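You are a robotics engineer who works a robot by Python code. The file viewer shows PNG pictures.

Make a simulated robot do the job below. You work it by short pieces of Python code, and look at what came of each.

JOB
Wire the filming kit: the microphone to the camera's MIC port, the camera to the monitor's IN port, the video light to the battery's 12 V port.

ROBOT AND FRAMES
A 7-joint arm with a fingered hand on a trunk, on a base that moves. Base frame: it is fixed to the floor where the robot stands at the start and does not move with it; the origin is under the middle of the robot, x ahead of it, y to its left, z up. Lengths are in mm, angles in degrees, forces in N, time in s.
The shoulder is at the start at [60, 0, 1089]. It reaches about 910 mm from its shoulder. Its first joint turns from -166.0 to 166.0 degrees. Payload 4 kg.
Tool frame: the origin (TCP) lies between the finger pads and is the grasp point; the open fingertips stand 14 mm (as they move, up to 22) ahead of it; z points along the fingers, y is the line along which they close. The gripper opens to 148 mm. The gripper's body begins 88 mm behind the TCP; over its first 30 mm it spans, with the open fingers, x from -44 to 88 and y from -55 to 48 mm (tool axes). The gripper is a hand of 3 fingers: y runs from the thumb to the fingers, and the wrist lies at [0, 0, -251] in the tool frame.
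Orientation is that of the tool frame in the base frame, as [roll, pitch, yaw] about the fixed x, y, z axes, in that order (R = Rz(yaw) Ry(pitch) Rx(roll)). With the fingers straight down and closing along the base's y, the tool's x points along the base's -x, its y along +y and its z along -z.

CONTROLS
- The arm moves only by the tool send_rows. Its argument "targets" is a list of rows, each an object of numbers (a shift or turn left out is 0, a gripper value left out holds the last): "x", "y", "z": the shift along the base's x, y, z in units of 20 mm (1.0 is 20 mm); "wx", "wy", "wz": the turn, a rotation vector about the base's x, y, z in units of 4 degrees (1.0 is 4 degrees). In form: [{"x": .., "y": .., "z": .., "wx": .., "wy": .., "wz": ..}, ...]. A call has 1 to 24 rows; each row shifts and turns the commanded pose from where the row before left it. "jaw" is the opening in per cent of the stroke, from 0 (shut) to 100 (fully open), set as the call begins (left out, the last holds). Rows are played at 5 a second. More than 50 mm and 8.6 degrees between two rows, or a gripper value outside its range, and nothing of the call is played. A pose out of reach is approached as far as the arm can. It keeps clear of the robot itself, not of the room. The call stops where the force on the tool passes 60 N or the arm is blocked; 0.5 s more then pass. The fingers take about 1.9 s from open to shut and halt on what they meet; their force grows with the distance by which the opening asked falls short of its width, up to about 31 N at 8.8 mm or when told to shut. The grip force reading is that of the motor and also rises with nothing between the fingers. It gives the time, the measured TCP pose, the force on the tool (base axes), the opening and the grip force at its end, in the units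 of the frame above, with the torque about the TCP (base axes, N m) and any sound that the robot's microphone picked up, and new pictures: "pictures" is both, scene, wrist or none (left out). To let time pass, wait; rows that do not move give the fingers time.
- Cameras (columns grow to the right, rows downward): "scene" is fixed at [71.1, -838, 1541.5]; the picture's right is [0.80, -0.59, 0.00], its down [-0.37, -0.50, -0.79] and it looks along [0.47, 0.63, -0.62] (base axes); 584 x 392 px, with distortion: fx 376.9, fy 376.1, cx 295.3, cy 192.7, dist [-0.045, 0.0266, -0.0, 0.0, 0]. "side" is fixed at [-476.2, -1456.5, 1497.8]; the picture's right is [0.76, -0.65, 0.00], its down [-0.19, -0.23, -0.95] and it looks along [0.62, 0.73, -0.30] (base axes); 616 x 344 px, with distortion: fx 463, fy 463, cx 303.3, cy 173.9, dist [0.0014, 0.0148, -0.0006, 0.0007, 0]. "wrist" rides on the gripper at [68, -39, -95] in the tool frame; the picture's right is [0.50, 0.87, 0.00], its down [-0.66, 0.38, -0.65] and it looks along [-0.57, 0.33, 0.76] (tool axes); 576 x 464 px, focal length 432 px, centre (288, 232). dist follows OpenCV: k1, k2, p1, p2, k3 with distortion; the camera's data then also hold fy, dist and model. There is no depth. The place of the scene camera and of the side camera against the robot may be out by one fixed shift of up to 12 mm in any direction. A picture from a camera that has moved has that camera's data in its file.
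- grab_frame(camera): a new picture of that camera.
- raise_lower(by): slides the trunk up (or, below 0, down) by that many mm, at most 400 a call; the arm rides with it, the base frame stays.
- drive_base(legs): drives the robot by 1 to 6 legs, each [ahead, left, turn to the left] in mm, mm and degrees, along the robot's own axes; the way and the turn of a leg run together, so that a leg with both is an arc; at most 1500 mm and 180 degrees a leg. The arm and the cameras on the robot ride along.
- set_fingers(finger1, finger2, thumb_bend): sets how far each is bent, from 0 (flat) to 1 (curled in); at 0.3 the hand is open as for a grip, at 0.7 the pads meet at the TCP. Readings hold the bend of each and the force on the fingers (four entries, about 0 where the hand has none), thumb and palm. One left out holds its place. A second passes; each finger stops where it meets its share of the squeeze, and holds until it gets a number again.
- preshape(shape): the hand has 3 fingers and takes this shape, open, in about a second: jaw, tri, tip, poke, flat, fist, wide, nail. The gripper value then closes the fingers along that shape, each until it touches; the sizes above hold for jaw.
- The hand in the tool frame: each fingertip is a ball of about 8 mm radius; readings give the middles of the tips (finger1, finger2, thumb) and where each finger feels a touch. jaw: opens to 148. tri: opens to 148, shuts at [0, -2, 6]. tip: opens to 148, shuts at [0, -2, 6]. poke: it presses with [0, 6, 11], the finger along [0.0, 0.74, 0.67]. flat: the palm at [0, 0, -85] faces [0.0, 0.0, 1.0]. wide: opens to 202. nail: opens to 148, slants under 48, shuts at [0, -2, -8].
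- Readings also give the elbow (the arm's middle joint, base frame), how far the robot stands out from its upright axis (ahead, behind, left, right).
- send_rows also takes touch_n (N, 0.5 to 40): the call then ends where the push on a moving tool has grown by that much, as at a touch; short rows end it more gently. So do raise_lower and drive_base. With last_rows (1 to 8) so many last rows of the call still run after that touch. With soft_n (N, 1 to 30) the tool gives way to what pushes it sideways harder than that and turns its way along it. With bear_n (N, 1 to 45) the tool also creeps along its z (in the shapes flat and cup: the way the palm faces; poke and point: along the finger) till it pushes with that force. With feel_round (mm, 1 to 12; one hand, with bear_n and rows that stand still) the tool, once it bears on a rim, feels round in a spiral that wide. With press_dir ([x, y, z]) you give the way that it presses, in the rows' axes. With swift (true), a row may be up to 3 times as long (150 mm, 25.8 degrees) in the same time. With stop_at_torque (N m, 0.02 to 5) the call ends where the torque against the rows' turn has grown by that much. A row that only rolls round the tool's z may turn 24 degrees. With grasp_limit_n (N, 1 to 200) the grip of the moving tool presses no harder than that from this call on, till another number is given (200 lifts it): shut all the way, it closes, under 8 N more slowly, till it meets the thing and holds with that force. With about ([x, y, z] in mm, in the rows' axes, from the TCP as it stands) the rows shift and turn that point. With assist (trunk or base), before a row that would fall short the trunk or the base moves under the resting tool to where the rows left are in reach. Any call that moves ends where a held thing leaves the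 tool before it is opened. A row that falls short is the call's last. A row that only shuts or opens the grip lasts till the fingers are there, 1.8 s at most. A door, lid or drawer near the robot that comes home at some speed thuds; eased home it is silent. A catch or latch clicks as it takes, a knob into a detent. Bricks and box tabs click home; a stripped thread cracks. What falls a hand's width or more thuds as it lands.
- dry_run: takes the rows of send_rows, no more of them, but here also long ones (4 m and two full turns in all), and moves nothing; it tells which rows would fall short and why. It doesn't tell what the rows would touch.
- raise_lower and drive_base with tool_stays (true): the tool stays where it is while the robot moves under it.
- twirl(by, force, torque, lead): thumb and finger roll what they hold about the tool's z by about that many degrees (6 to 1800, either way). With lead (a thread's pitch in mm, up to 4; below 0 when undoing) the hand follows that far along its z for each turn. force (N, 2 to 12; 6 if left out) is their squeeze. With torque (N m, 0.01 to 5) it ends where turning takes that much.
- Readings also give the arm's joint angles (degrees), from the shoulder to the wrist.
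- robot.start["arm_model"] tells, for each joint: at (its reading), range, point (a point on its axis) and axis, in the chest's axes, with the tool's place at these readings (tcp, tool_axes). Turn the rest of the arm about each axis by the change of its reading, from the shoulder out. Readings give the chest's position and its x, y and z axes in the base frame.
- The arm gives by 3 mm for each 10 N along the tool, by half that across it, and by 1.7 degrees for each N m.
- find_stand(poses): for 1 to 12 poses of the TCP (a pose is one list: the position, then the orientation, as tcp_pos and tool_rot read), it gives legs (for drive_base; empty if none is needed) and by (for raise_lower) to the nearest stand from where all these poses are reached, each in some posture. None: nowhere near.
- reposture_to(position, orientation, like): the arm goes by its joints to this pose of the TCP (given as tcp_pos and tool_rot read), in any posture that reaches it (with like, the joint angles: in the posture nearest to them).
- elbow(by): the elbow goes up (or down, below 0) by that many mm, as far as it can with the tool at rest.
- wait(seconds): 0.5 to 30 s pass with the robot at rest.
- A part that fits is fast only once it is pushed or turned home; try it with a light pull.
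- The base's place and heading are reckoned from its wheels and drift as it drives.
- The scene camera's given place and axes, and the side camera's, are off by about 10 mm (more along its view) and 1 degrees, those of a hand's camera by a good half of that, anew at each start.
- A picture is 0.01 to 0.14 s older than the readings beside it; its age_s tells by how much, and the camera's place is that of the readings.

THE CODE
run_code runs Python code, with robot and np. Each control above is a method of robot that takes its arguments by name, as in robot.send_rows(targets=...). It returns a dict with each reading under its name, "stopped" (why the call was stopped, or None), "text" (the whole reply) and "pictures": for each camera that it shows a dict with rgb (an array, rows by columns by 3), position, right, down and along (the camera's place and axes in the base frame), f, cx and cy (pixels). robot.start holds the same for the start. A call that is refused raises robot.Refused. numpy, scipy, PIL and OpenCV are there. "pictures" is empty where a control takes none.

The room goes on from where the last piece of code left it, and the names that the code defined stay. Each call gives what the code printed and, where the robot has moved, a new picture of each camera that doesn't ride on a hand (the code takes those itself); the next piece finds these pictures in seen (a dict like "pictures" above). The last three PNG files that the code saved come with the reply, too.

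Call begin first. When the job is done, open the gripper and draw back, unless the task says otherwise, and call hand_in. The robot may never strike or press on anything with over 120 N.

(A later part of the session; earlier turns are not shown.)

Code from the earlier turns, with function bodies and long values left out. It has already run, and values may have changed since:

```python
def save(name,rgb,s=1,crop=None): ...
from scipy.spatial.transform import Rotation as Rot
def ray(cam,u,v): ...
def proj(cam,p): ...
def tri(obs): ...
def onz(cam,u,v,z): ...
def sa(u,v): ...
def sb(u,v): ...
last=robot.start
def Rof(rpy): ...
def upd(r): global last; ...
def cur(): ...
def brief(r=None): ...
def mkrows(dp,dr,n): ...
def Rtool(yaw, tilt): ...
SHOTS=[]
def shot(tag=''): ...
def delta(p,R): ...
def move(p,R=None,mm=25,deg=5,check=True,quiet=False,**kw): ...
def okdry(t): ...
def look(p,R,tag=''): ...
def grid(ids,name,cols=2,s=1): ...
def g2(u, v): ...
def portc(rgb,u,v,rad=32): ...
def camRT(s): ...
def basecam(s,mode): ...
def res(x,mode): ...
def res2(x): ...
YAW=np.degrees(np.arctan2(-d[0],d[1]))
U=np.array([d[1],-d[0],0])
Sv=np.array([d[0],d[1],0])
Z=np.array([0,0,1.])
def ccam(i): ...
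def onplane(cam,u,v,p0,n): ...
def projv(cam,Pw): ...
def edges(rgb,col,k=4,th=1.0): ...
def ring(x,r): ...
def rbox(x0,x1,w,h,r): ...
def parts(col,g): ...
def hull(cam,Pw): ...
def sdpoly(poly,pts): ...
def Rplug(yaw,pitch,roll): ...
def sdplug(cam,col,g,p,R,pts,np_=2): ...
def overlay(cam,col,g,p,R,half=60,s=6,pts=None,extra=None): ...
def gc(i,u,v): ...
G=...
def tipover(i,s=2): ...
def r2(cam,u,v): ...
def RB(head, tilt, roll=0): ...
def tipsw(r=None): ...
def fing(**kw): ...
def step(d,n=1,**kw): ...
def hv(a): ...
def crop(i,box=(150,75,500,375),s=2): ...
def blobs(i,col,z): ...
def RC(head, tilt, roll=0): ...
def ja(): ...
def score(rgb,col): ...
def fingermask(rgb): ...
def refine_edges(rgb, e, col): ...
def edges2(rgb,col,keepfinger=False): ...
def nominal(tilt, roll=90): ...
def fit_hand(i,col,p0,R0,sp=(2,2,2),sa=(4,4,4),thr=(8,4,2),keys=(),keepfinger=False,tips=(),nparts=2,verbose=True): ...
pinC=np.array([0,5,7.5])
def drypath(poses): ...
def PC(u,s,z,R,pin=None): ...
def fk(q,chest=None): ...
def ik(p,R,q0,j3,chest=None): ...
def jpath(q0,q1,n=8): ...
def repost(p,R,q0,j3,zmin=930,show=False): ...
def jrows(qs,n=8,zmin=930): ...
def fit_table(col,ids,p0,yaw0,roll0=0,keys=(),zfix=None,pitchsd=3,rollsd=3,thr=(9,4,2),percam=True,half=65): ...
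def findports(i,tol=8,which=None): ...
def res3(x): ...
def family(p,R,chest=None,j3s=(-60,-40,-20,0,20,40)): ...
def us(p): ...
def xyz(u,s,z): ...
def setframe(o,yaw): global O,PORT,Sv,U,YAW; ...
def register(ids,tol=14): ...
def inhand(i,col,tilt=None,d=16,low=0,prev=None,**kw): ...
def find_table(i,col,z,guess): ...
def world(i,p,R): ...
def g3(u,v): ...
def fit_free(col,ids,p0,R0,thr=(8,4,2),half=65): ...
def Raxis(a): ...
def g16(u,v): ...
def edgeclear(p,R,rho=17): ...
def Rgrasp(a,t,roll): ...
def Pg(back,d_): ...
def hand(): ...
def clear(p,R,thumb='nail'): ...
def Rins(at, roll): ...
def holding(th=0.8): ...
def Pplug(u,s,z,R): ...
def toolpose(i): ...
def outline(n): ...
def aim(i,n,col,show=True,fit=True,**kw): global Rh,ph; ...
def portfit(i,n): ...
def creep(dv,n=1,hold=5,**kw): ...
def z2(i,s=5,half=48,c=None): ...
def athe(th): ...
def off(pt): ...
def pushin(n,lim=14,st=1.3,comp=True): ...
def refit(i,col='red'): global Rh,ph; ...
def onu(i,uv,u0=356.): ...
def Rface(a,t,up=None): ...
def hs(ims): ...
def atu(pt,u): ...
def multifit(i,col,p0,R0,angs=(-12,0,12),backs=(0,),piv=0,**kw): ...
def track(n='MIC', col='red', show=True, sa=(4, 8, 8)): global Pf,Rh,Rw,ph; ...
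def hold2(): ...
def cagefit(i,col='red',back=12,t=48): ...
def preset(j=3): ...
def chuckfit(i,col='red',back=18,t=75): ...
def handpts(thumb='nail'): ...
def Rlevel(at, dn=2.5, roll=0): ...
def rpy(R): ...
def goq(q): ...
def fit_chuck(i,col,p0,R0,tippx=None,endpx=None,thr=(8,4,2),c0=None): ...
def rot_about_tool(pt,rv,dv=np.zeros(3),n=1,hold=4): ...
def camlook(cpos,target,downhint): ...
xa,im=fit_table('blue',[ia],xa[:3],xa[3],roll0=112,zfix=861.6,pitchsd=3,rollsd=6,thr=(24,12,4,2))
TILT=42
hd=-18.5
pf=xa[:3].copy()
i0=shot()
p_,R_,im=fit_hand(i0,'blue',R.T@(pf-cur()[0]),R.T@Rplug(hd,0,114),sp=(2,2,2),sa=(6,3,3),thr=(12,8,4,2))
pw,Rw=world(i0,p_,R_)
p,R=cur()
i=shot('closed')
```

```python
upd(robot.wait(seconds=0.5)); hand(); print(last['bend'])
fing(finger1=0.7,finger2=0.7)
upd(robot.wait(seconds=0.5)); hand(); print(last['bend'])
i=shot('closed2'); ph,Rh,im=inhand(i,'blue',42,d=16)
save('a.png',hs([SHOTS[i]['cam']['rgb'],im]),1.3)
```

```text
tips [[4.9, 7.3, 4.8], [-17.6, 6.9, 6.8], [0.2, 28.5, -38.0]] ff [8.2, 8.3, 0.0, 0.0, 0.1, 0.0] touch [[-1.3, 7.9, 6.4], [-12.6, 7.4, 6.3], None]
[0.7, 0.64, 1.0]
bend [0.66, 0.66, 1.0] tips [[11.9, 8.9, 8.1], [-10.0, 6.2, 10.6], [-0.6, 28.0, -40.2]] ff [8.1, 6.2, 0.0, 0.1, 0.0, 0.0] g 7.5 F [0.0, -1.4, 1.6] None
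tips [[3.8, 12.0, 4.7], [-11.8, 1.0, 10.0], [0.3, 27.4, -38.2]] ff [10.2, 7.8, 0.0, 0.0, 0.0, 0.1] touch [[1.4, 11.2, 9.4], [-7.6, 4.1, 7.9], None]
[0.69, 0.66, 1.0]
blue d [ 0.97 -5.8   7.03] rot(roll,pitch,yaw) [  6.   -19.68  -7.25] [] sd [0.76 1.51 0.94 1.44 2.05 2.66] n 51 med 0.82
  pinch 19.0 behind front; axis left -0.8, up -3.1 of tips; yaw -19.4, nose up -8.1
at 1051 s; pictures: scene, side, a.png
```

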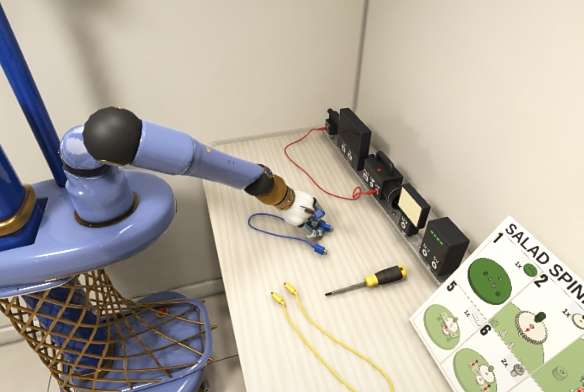

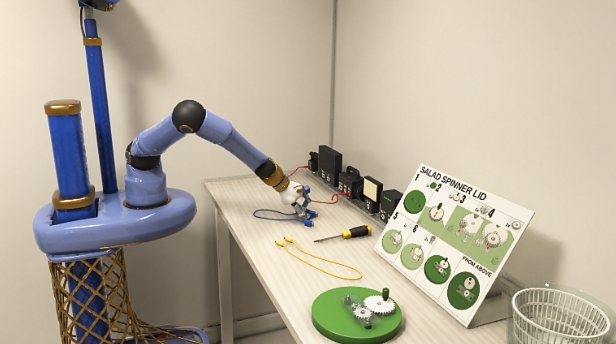

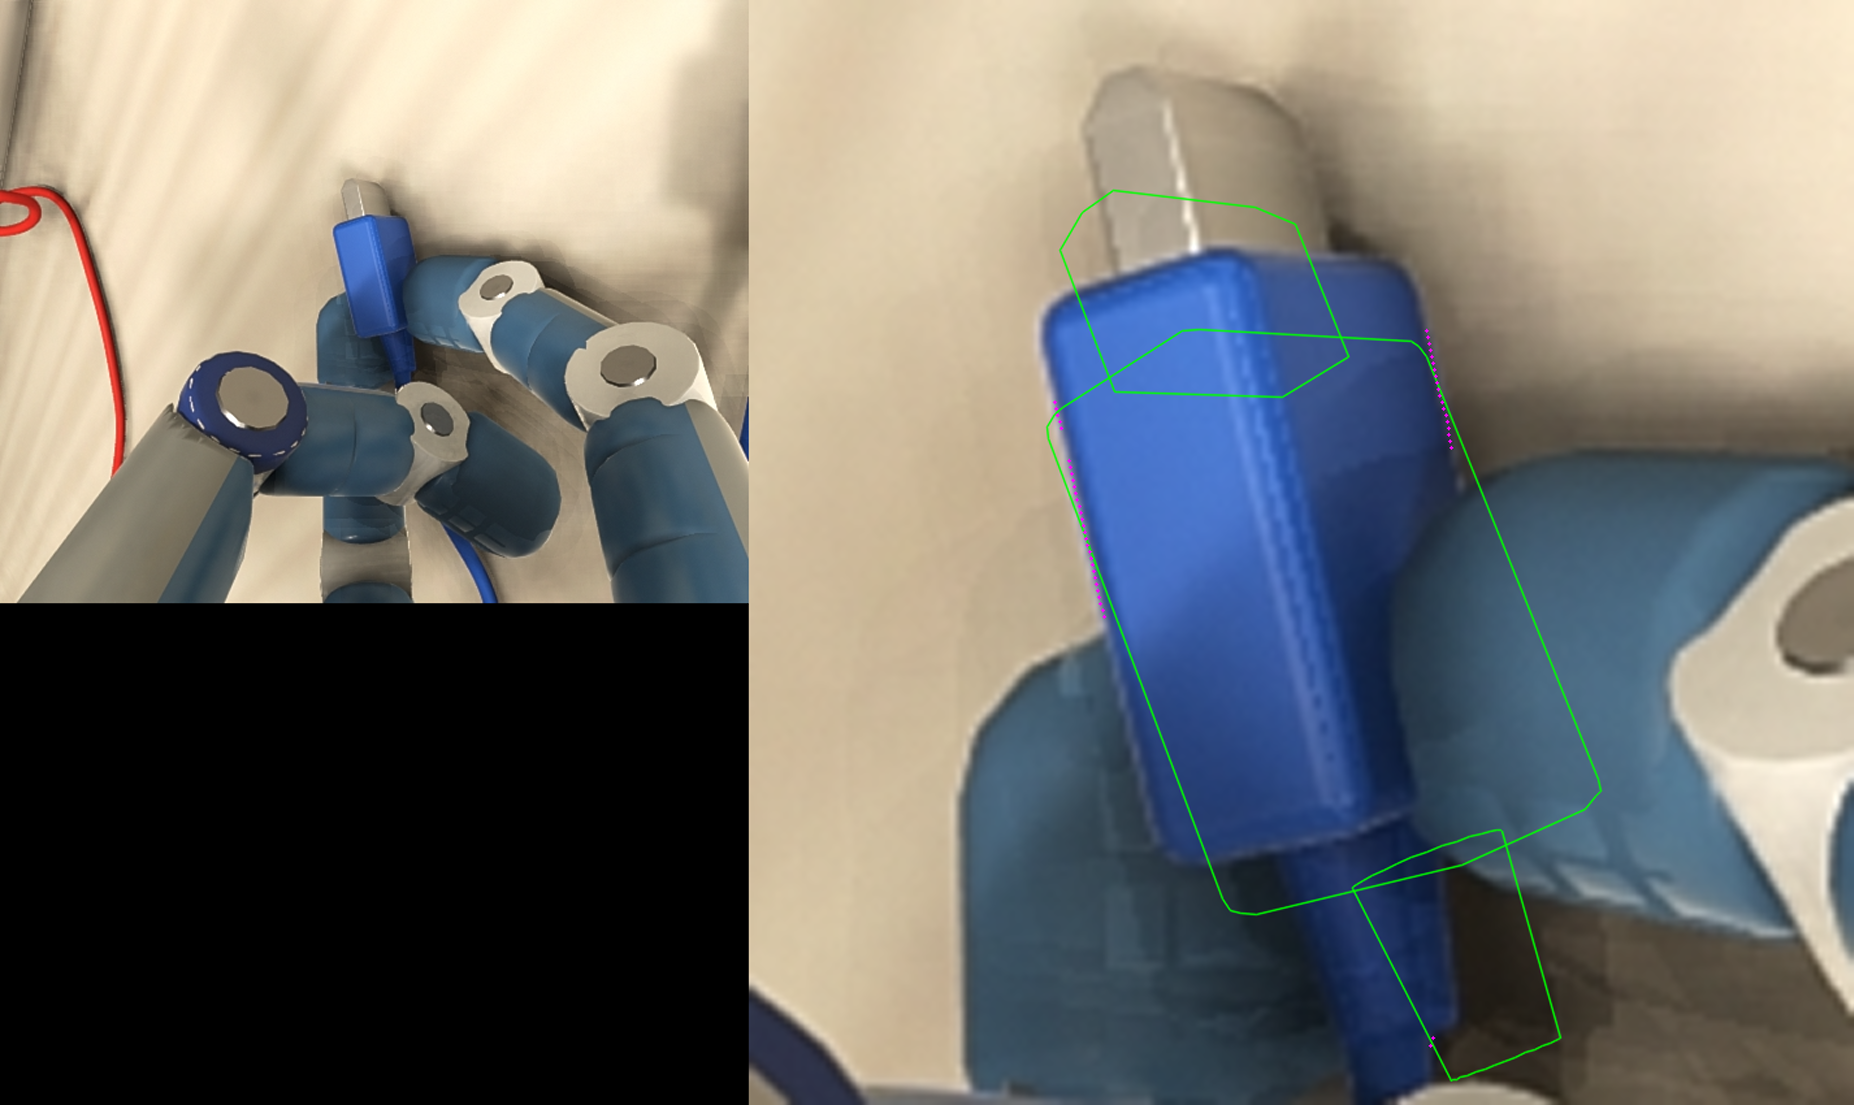

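```python
fing(finger1=0.6,finger2=0.6)
p,R=cur()
ids=[]
ids.append(look(p+[0,0,30],R,'blueA re'))
ids.append(look(p+[0,0,45]+Sv*25,Rot.from_rotvec(U*-20,degrees=True).as_matrix()@R,'blueA re2'))
save('a.png',hs([SHOTS[i]['cam']['rgb'] for i in ids]),1.6)
```

```text
bend [0.61, 0.58, 1.0] tips [[19.3, 16.2, 5.8], [-24.3, 9.4, 11.2], [0.3, 27.4, -38.2]] ff [9.4, 1.6, 0.0, 0.0, 0.0, 0.0] g 5.0 F [0.1, -1.8, 10.9] None
t 1052.7 p [576.0, -286.1, 879.6] rot [-137.7, -0.1, -108.7] F [-0.3, 0.1, -0.1] T [0.02, 0.02, -0.01] w 35.3 g 0.1 stop stopped in row 2: the held thing left the tool; the commanded pose is now the measured one
267 [70.1, 54.4, 56.5, 115.2, -123.8, 18.6, -102.9] [65.8, 78.5, 1086.1]
t 1054.7 p [583.9, -263.3, 918.6] rot [-137.7, -20.0, -108.3] F [0.4, -0.2, -0.1] T [0.02, 0.02, -0.02] w 36.4 g 0.1 stop None
268 [62.1, 47.6, 59.0, 122.0, -128.3, 39.7, -99.8] [65.9, 78.5, 1086.0]
at 1055 s; pictures: scene, side, a.png
```

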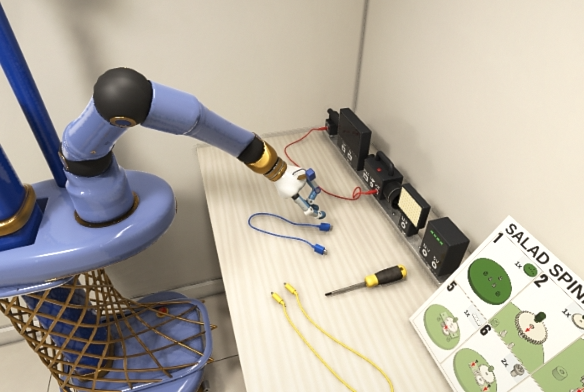

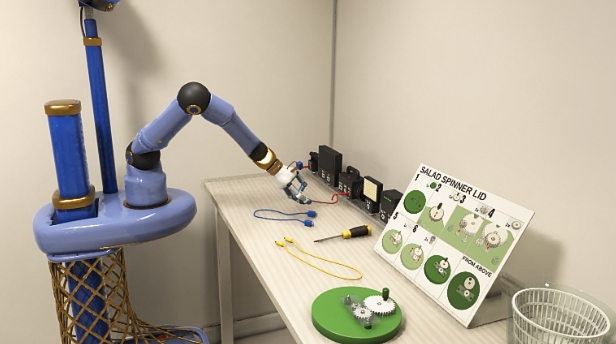

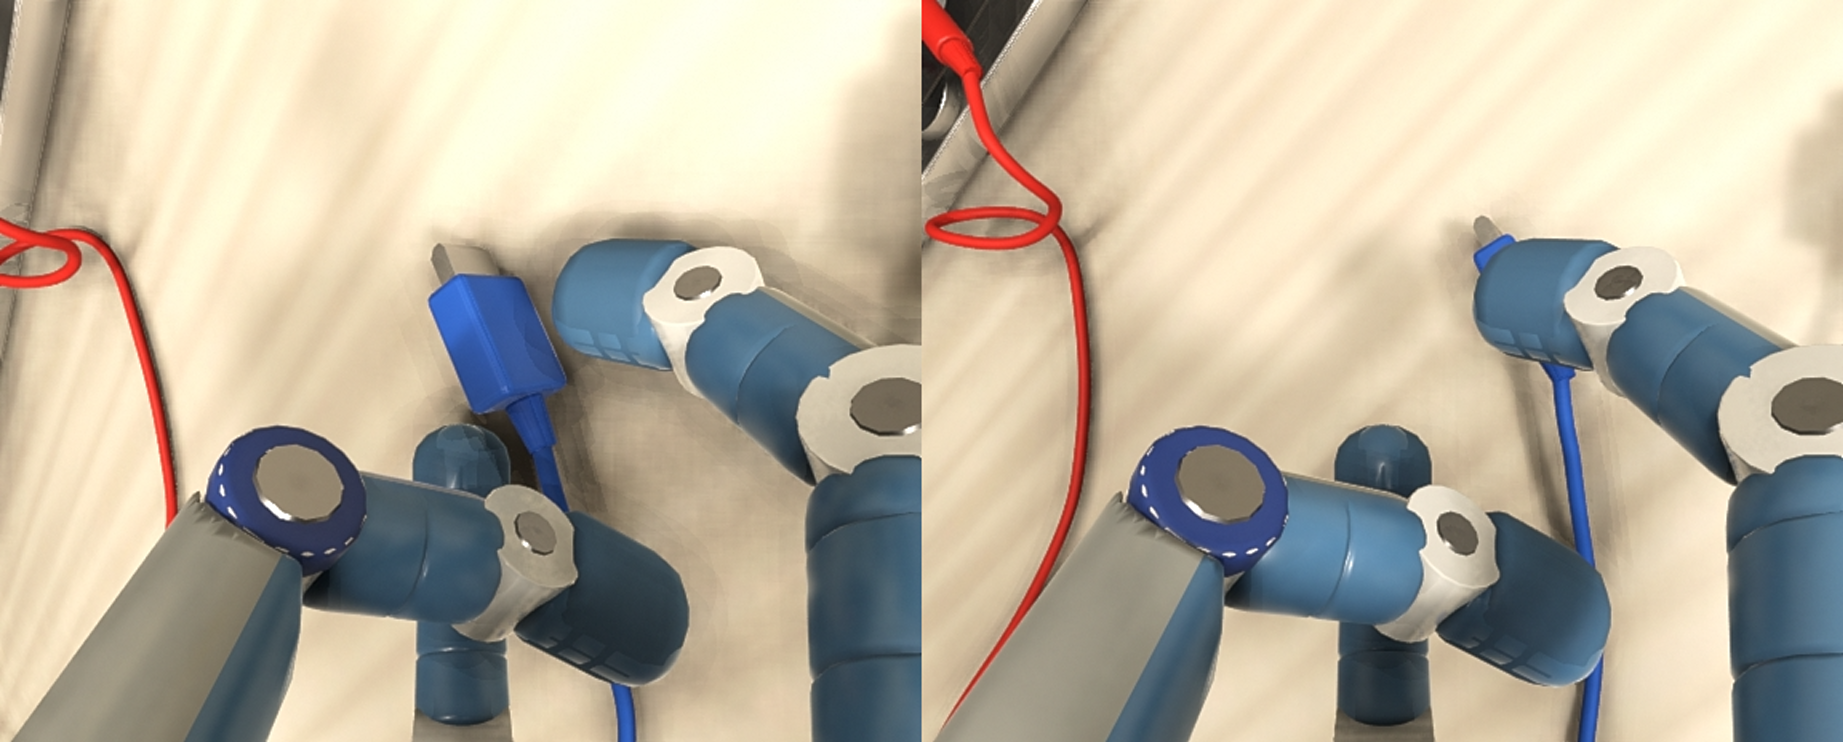

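```python
R0=RC(-18.5,42,0)
c=xyz(645,-92,861)
def lookat(c,R,pt): return c-R@np.array(pt,float)
ids=[]
ids.append(look(lookat(c,R0,[0,-22,35]),R0,'bA1'))
R1=RC(-18.5,42,-20)
ids.append(look(lookat(c,R1,[0,-22,38]),R1,'bA2'))
save('a.png',hs([SHOTS[i]['cam']['rgb'] for i in ids]),1.6)
```

```text
t 1056.6 p [544.8, -278.6, 872.9] rot [-138.1, -0.4, -108.1] F [0.3, 0.5, 1.2] T [-0.06, 0.0, 0.0] w 36.4 g 0.1 stop None
269 [75.6, 54.7, 58.3, 121.0, -130.8, 19.8, -98.8] [65.8, 78.5, 1086.0]
t 1058.4 p [544.9, -272.5, 877.4] rot [-137.7, -19.6, -108.4] F [2.8, 1.5, 10.2] T [0.31, -0.01, -0.11] w 36.2 g 3.4 stop None
270 [68.7, 54.6, 59.4, 127.3, -139.7, 44.2, -96.6] [65.6, 79.0, 1085.6]
at 1059 s; pictures: scene, side, a.png
```

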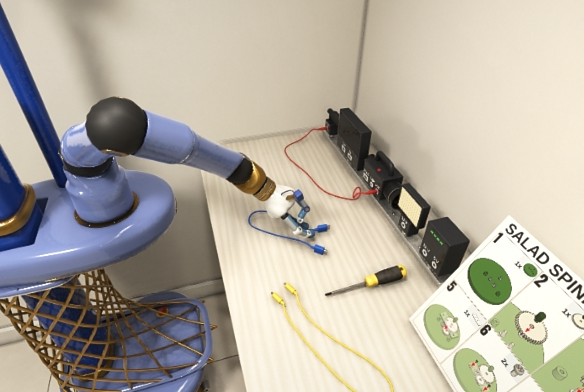

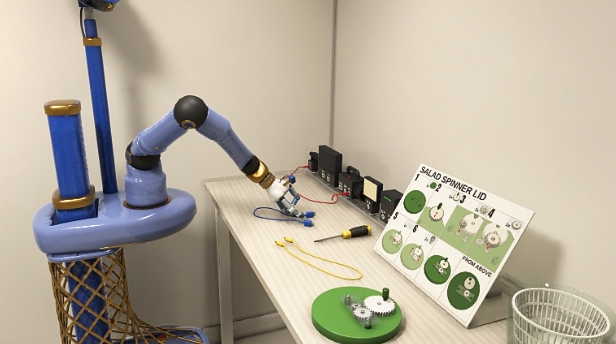

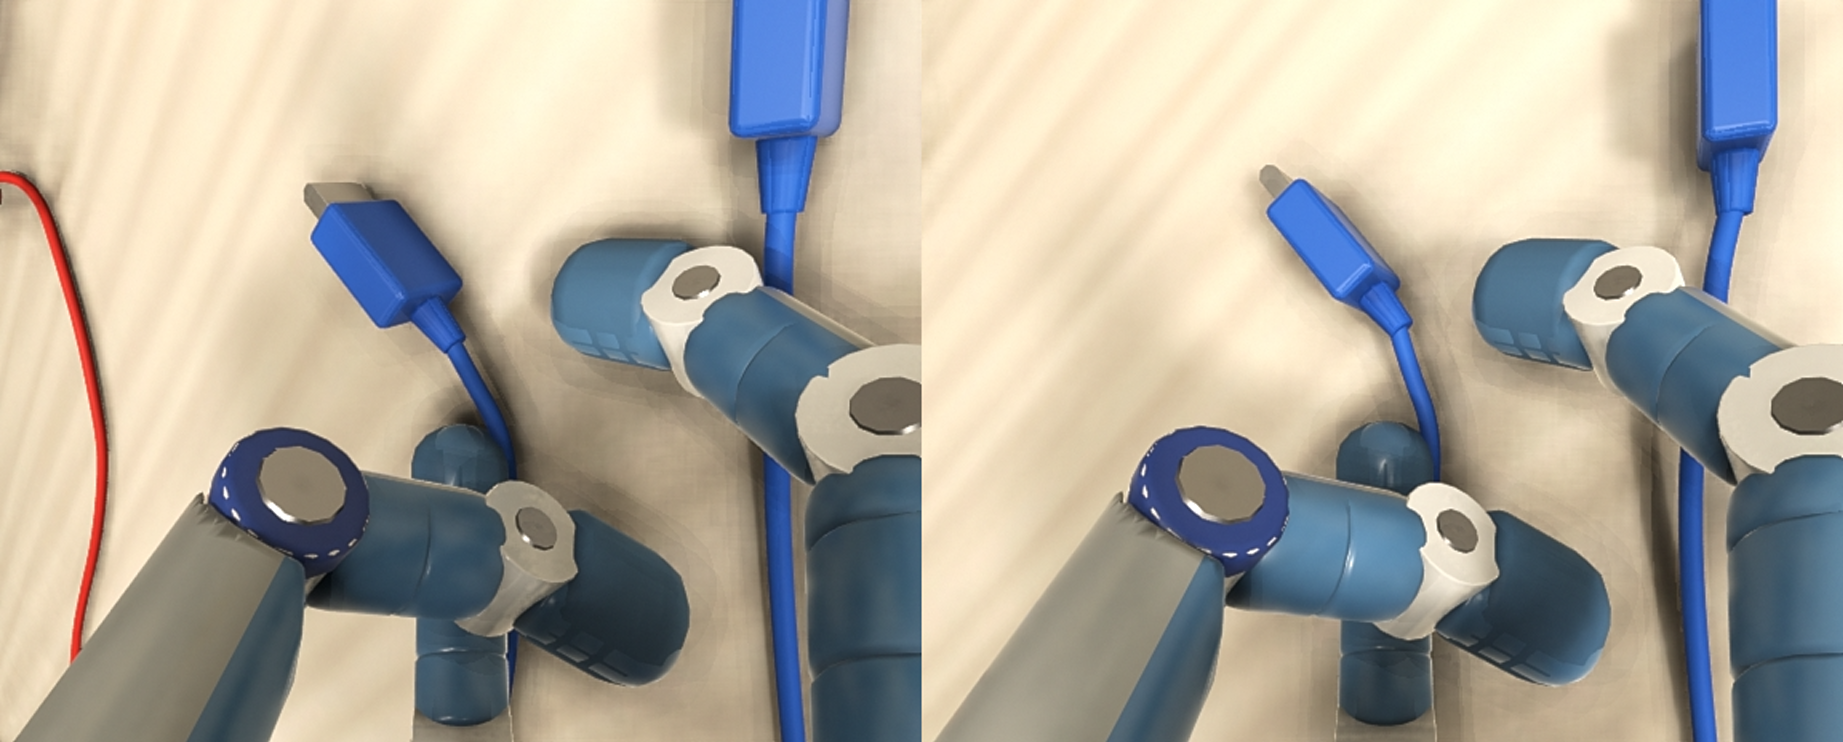

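```python
step([0,0,30],2)
ids=[]
R1=RC(-18.5,42,-20)
def above(c,R,back,up,left=0): return c-U*back+Z*up+Sv*left-R@pinC
ids.append(look(above(c,R1,22,38,8),R1,'bA2'))
ids.append(look(above(c,R0,25,30),R0,'bA1'))
print(clear(*cur(),'curl'))
x,ims=fit_table('blue',ids,xyz(664,-91,861),-15,90,zfix=861.1,rollsd=15,thr=(25,12,6,3,2))
save('a.png',hs([SHOTS[i]['cam']['rgb'] for i in ids]),1.6); save('b.png',hs(ims))
```

```text
t 1059.7 p [543.9, -273.7, 905.4] rot [-137.7, -20.1, -108.3] F [0.2, 0.5, 0.3] T [-0.01, 0.02, 0.02] w 36.1 g 0.1 stop None
t 1060.5 p [562.7, -270.8, 906.5] rot [-138.4, -19.8, -108.7] F [0.3, 0.2, 0.1] T [0.01, -0.01, 0.01] w 36.2 g 0.2 stop None
271 [66.3, 49.9, 60.5, 124.4, -130.9, 41.4, -100.2] [64.9, 79.6, 1084.1]
t 1062.3 p [557.6, -282.8, 898.6] rot [-138.0, -0.5, -108.6] F [0.5, 0.4, -0.7] T [-0.02, -0.01, -0.02] w 36.6 g 0.1 stop None
272 [74.2, 50.8, 58.9, 118.9, -120.9, 17.5, -104.6] [65.0, 79.6, 1084.1]
face 202 f0 tip, table 18 f1 tip, wall 483 f1 kn
blue p [ 579.96 -292.16  861.45] us [643.82 -94.43 861.42] ypr [-24.31  -0.05 101.64] {} med 0.24 n 275
at 1063 s; pictures: scene, side, a.png, b.png
```

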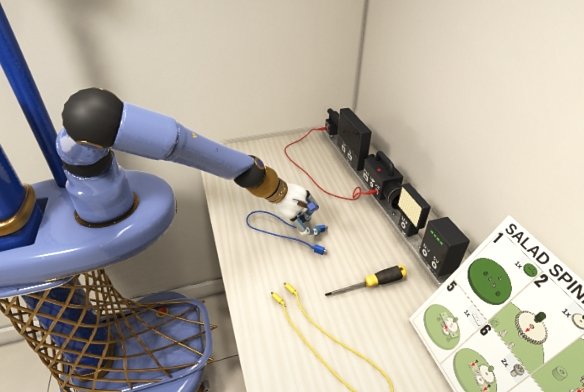

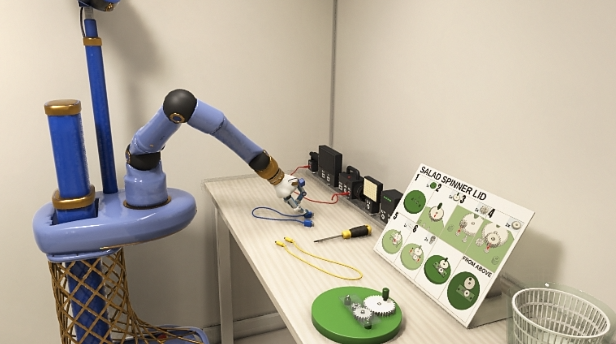

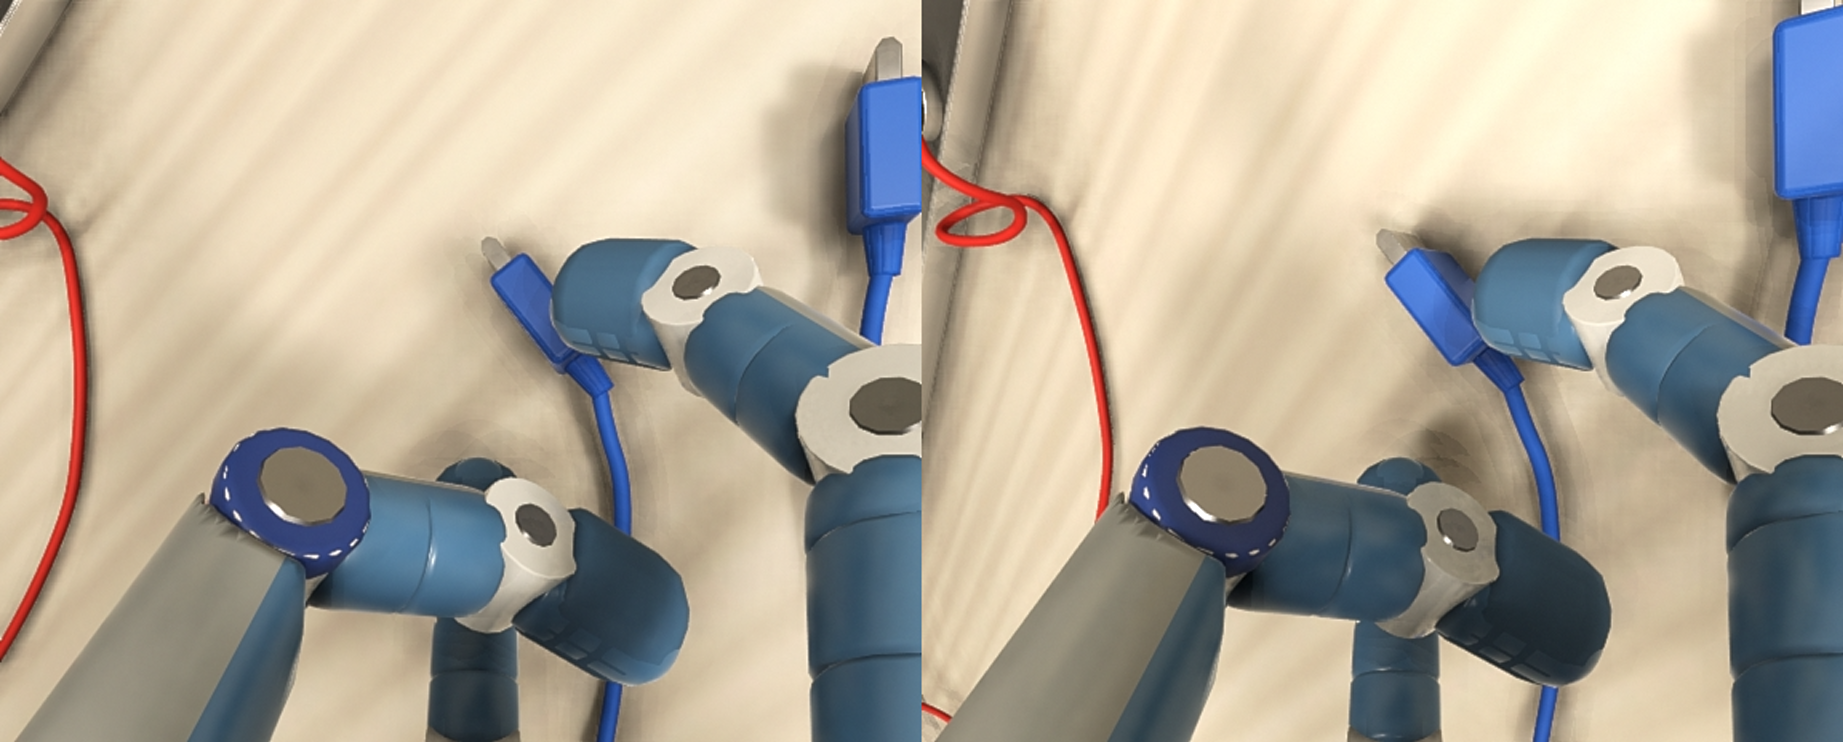

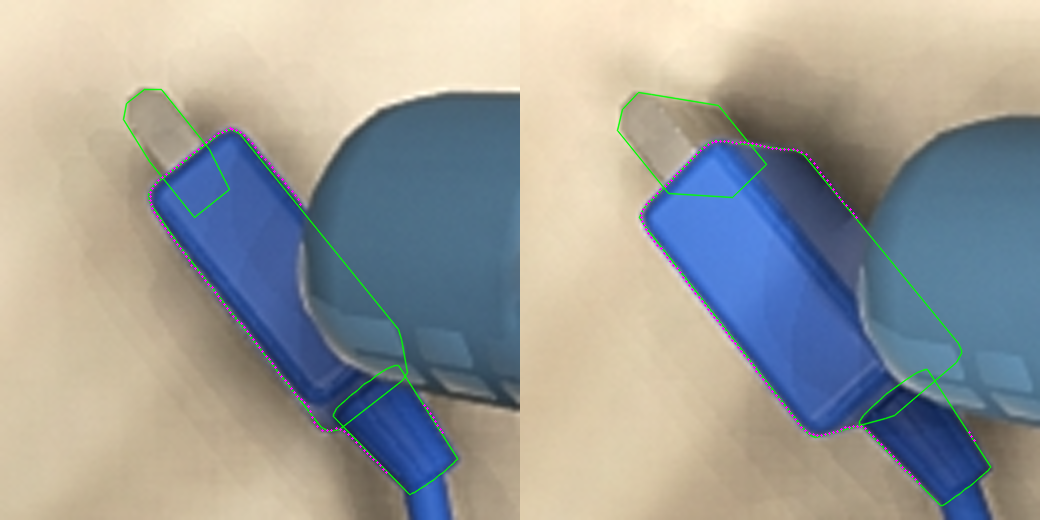

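```python
xa=x.copy(); pf=xa[:3]; hd=xa[3]
fing(finger1=0.63,finger2=0.63)
R=RC(hd,42,0); pinB=np.array([0,6.5,6.5])
tgt=pf-hv(hd)*14; tgt[2]=862.3
move(tgt+Z*28-R@pinB,R)
move(tgt+Z*6-R@pinB,R,mm=8,touch_n=2)
upd(robot.wait(seconds=0.5))
i=shot('straddle'); x,ims=fit_table('blue',[i],xa[:3],xa[3],xa[5],zfix=861.3,rollsd=15,thr=(8,4,2))
p,R_=cur(); m=p+R_@np.mean(last['fingertips'][:2],0); print('mid tips',us(m),'pin',us(p+R_@pinB), 'behind',(x[:3]-(p+R_@pinB))@hv(x[3]),'left',((p+R_@pinB)-x[:3])@hv(x[3]+90)); hand()
save('a.png',hs([SHOTS[i]['cam']['rgb']]+ims),1.6)
```

```text
bend [0.63, 0.63, 0.99] tips [[17.3, 11.1, 6.5], [-17.3, 10.2, 6.0], [0.3, 27.4, -38.2]] ff [0.1, 0.0, 0.1, 0.0, 0.1, 0.0] g 0.0 F [0.0, -0.5, 0.6] None
t 1064.5 p [567.9, -285.3, 900.8] rot [-138.2, -0.5, -114.2] F [-0.2, 0.1, -0.2] T [0.05, -0.03, 0.01] w 35.0 g 0.0 stop None
t 1065.8 p [566.7, -287.0, 875.7] rot [-138.1, 0.0, -114.2] F [1.0, -0.9, 0.4] T [-0.03, 0.0, 0.01] w 35.7 g 0.1 stop None
blue p [ 579.58 -292.    861.41] us [643.42 -94.4  861.38] ypr [-24.11   0.5  100.71] {} med 0.19 n 172
mid tips [625.93 -93.44 864.66] pin [629.05 -93.58 866.79] behind 14.381593973376914 left -0.51111930650534
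tips [[17.6, 10.3, 6.0], [-17.3, 10.2, 6.0], [0.3, 27.4, -38.2]] ff [0.0, 0.1, 0.1, 0.0, 0.0, 0.1] touch None
at 1066 s; pictures: scene, side, a.png
```

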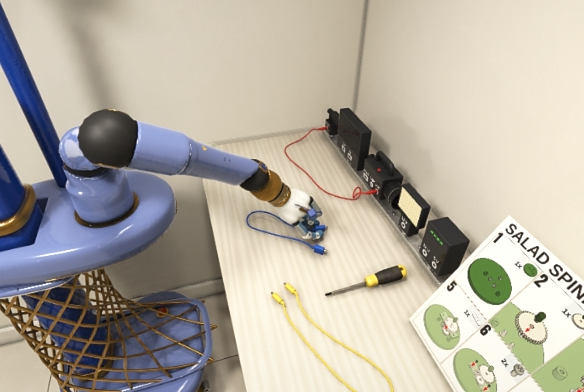

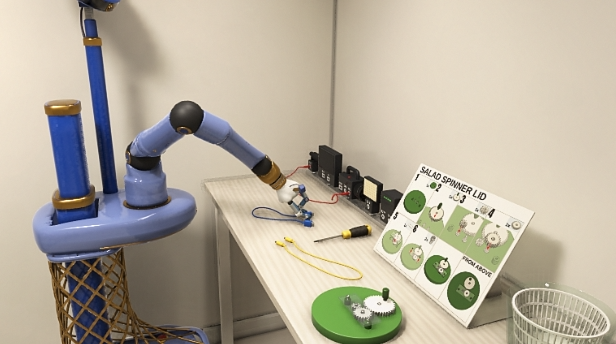

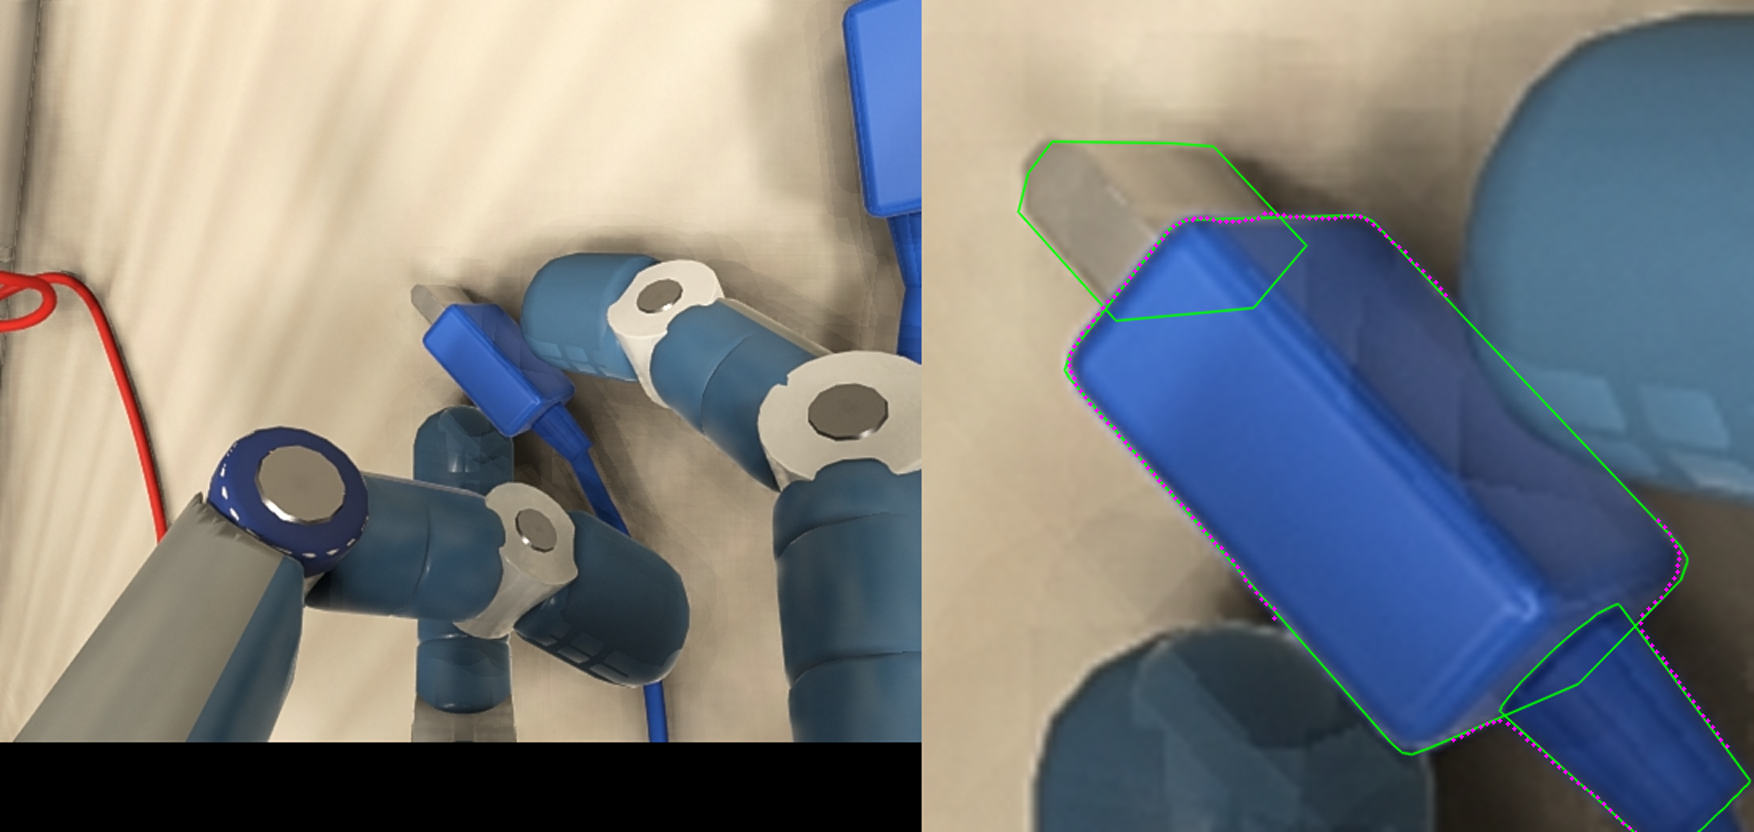

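```python
step(hv(hd+90)*0.5+[0,0,-4.3],2,touch_n=2)
p,R_=cur(); print(us(p+R_@pinB))
fing(finger1=0.685,finger2=0.685)
for k in range(2):
    upd(robot.wait(seconds=0.5)); hand()
i=shot('closed'); ph,Rh,im=inhand(i,'blue',42,d=15)
save('a.png',hs([SHOTS[i]['cam']['rgb'],im]),1.3)
```

```text
t 1067.2 p [566.6, -287.2, 872.3] rot [-137.8, 0.1, -114.2] F [-0.9, -0.5, 0.4] T [-0.03, 0.0, -0.01] w 35.5 g 0.1 stop None
[629.14 -93.98 863.09]
bend [0.67, 0.68, 1.0] tips [[12.3, 5.6, 6.0], [-10.4, 4.9, 6.7], [0.3, 27.4, -38.2]] ff [7.2, 7.2, 0.1, 0.0, 0.1, 0.0] g 7.0 F [0.4, 1.2, 0.5] None
tips [[12.3, 5.6, 6.0], [-10.4, 4.9, 6.7], [0.3, 27.4, -38.2]] ff [7.3, 7.1, 0.0, 0.1, 0.0, 0.1] touch [[6.6, 4.9, 4.9], [-5.4, 6.5, 5.2], None]
tips [[12.3, 5.6, 6.0], [-10.4, 4.9, 6.7], [0.3, 27.4, -38.2]] ff [7.2, 7.1, 0.0, 0.0, 0.0, 0.0] touch [[6.4, 5.2, 4.9], [-5.9, 5.5, 5.7], None]
blue d [-1.25 -0.47  0.59] rot(roll,pitch,yaw) [ 7.47 -0.28 -2.44] [] sd [0.19 0.68 0.36 1.27 0.44 0.99] n 125 med 0.24
  pinch 13.8 behind front; axis left -0.6, up 0.1 of tips; yaw -0.1, nose up -2.5
at 1070 s; pictures: scene, side, a.png
```

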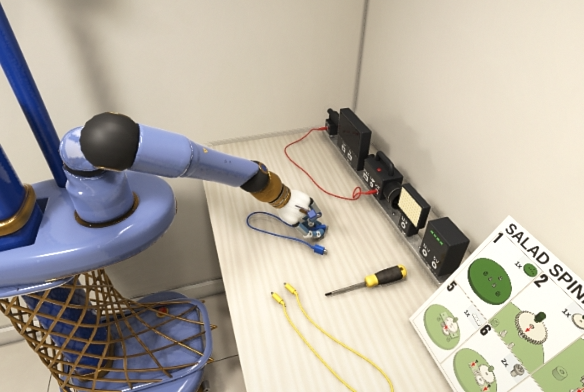

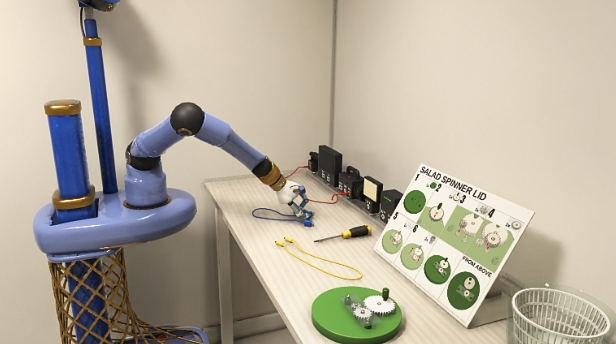

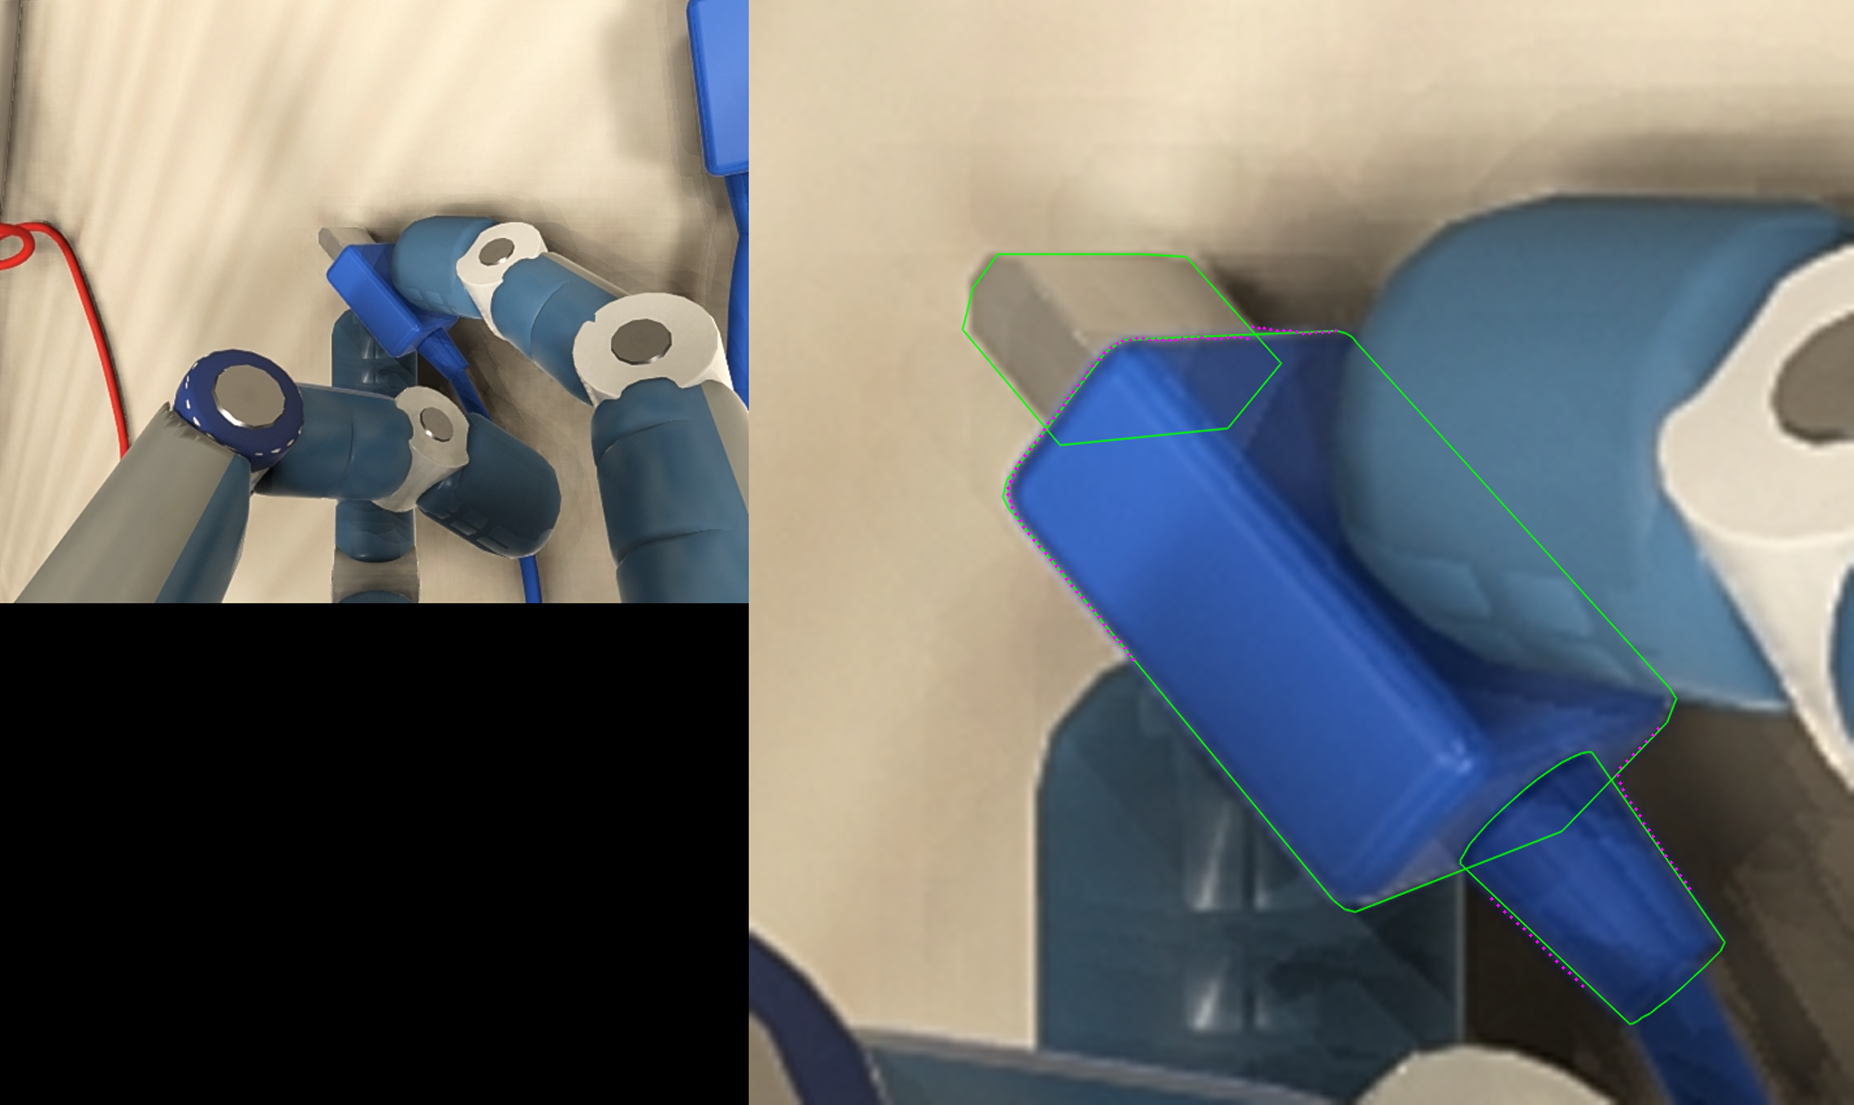

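```python
def rel():
    # in-hand roll/pitch/yaw against nominal, and plug attitude in table frame
    N=nominal(TILT,90); e=Rot.from_matrix(RC(0,TILT)@Rh@Rplug(0,0,90).T).as_euler('xyz',degrees=True)
    p,R=cur(); W=np.array([U,Sv,Z])@R@Rh; w=Rot.from_matrix(W).as_euler('xyz',degrees=True)
    print('  in hand roll %.1f pitch(down) %.1f yaw(left) %.1f | table frame roll %.1f pitch(down) %.1f yaw(left) %.1f'%(*e,*w),'front',us(p+R@ph))
def remeasure(tag=''):
    global ph,Rh
    i=shot(tag); ph,Rh,im=inhand(i,'blue',prev=(ph,Rh),sa=(6,6,6),thr=(10,5,3,2)); rel(); return i,im
p,R=cur(); c=p+R@pinB
move(p+Z*30,R,mm=10); hand()
i1,im1=remeasure('lift')
R=RC(YAW,42,-45); c2=xyz(640,-80,925)
move(c2-R@pinB,R,mm=15,deg=4); hand(); ja()
i2,im2=remeasure('roll45')
save('a.png',hs([im1,im2]))
```

```text
t 1070.6 p [566.7, -287.5, 903.1] rot [-137.9, 0.0, -114.1] F [0.6, -0.3, 0.1] T [0.0, 0.01, -0.02] w 35.5 g 6.9 stop None
tips [[12.3, 5.6, 6.0], [-10.4, 4.9, 6.7], [0.3, 27.4, -38.2]] ff [7.2, 7.2, 0.0, 0.0, 0.1, 0.0] touch [[7.3, 4.6, 5.2], [-5.4, 6.0, 6.1], None]
blue d [ 0.24 -0.11 -0.32] rot(roll,pitch,yaw) [0.59 0.02 1.22] [] sd [0.18 0.6  0.23 1.11 0.29 0.87] n 134 med 0.13
  pinch 14.0 behind front; axis left -0.2, up -0.2 of tips; yaw -0.3, nose up -1.2
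  in hand roll 8.1 pitch(down) 1.2 yaw(left) -0.3 | table frame roll 98.1 pitch(down) 1.1 yaw(left) -5.6 front [643.95 -96.82 894.32]
t 1073.6 p [584.9, -268.9, 932.3] rot [-137.7, -45.0, -109.1] F [1.0, 0.8, -0.6] T [0.03, 0.01, -0.03] w 35.5 g 7.4 stop None
tips [[12.3, 5.6, 6.0], [-9.3, 5.1, 5.2], [0.3, 27.4, -38.2]] ff [7.1, 7.2, 0.1, 0.1, 0.0, 0.0] touch [[6.6, 4.8, 4.3], [-3.8, 6.2, 5.4], None]
J [48.1, 48.1, 52.3, 123.4, -132.6, 64.7, -103.3] elbow [ 296.09  -85.75 1290.77]
blue d [-0.05  0.13  0.27] rot(roll,pitch,yaw) [-0.54 -0.43  0.44] [] sd [0.15 0.53 0.21 0.86 0.29 0.71] n 140 med 0.11
  pinch 14.5 behind front; axis left 0.2, up -0.7 of tips; yaw -0.8, nose up -0.9
  in hand roll 7.5 pitch(down) 0.9 yaw(left) -0.8 | table frame roll 52.5 pitch(down) -0.1 yaw(left) -1.2 front [655.3  -78.04 927.24]
at 1074 s; pictures: scene, side, a.png
```

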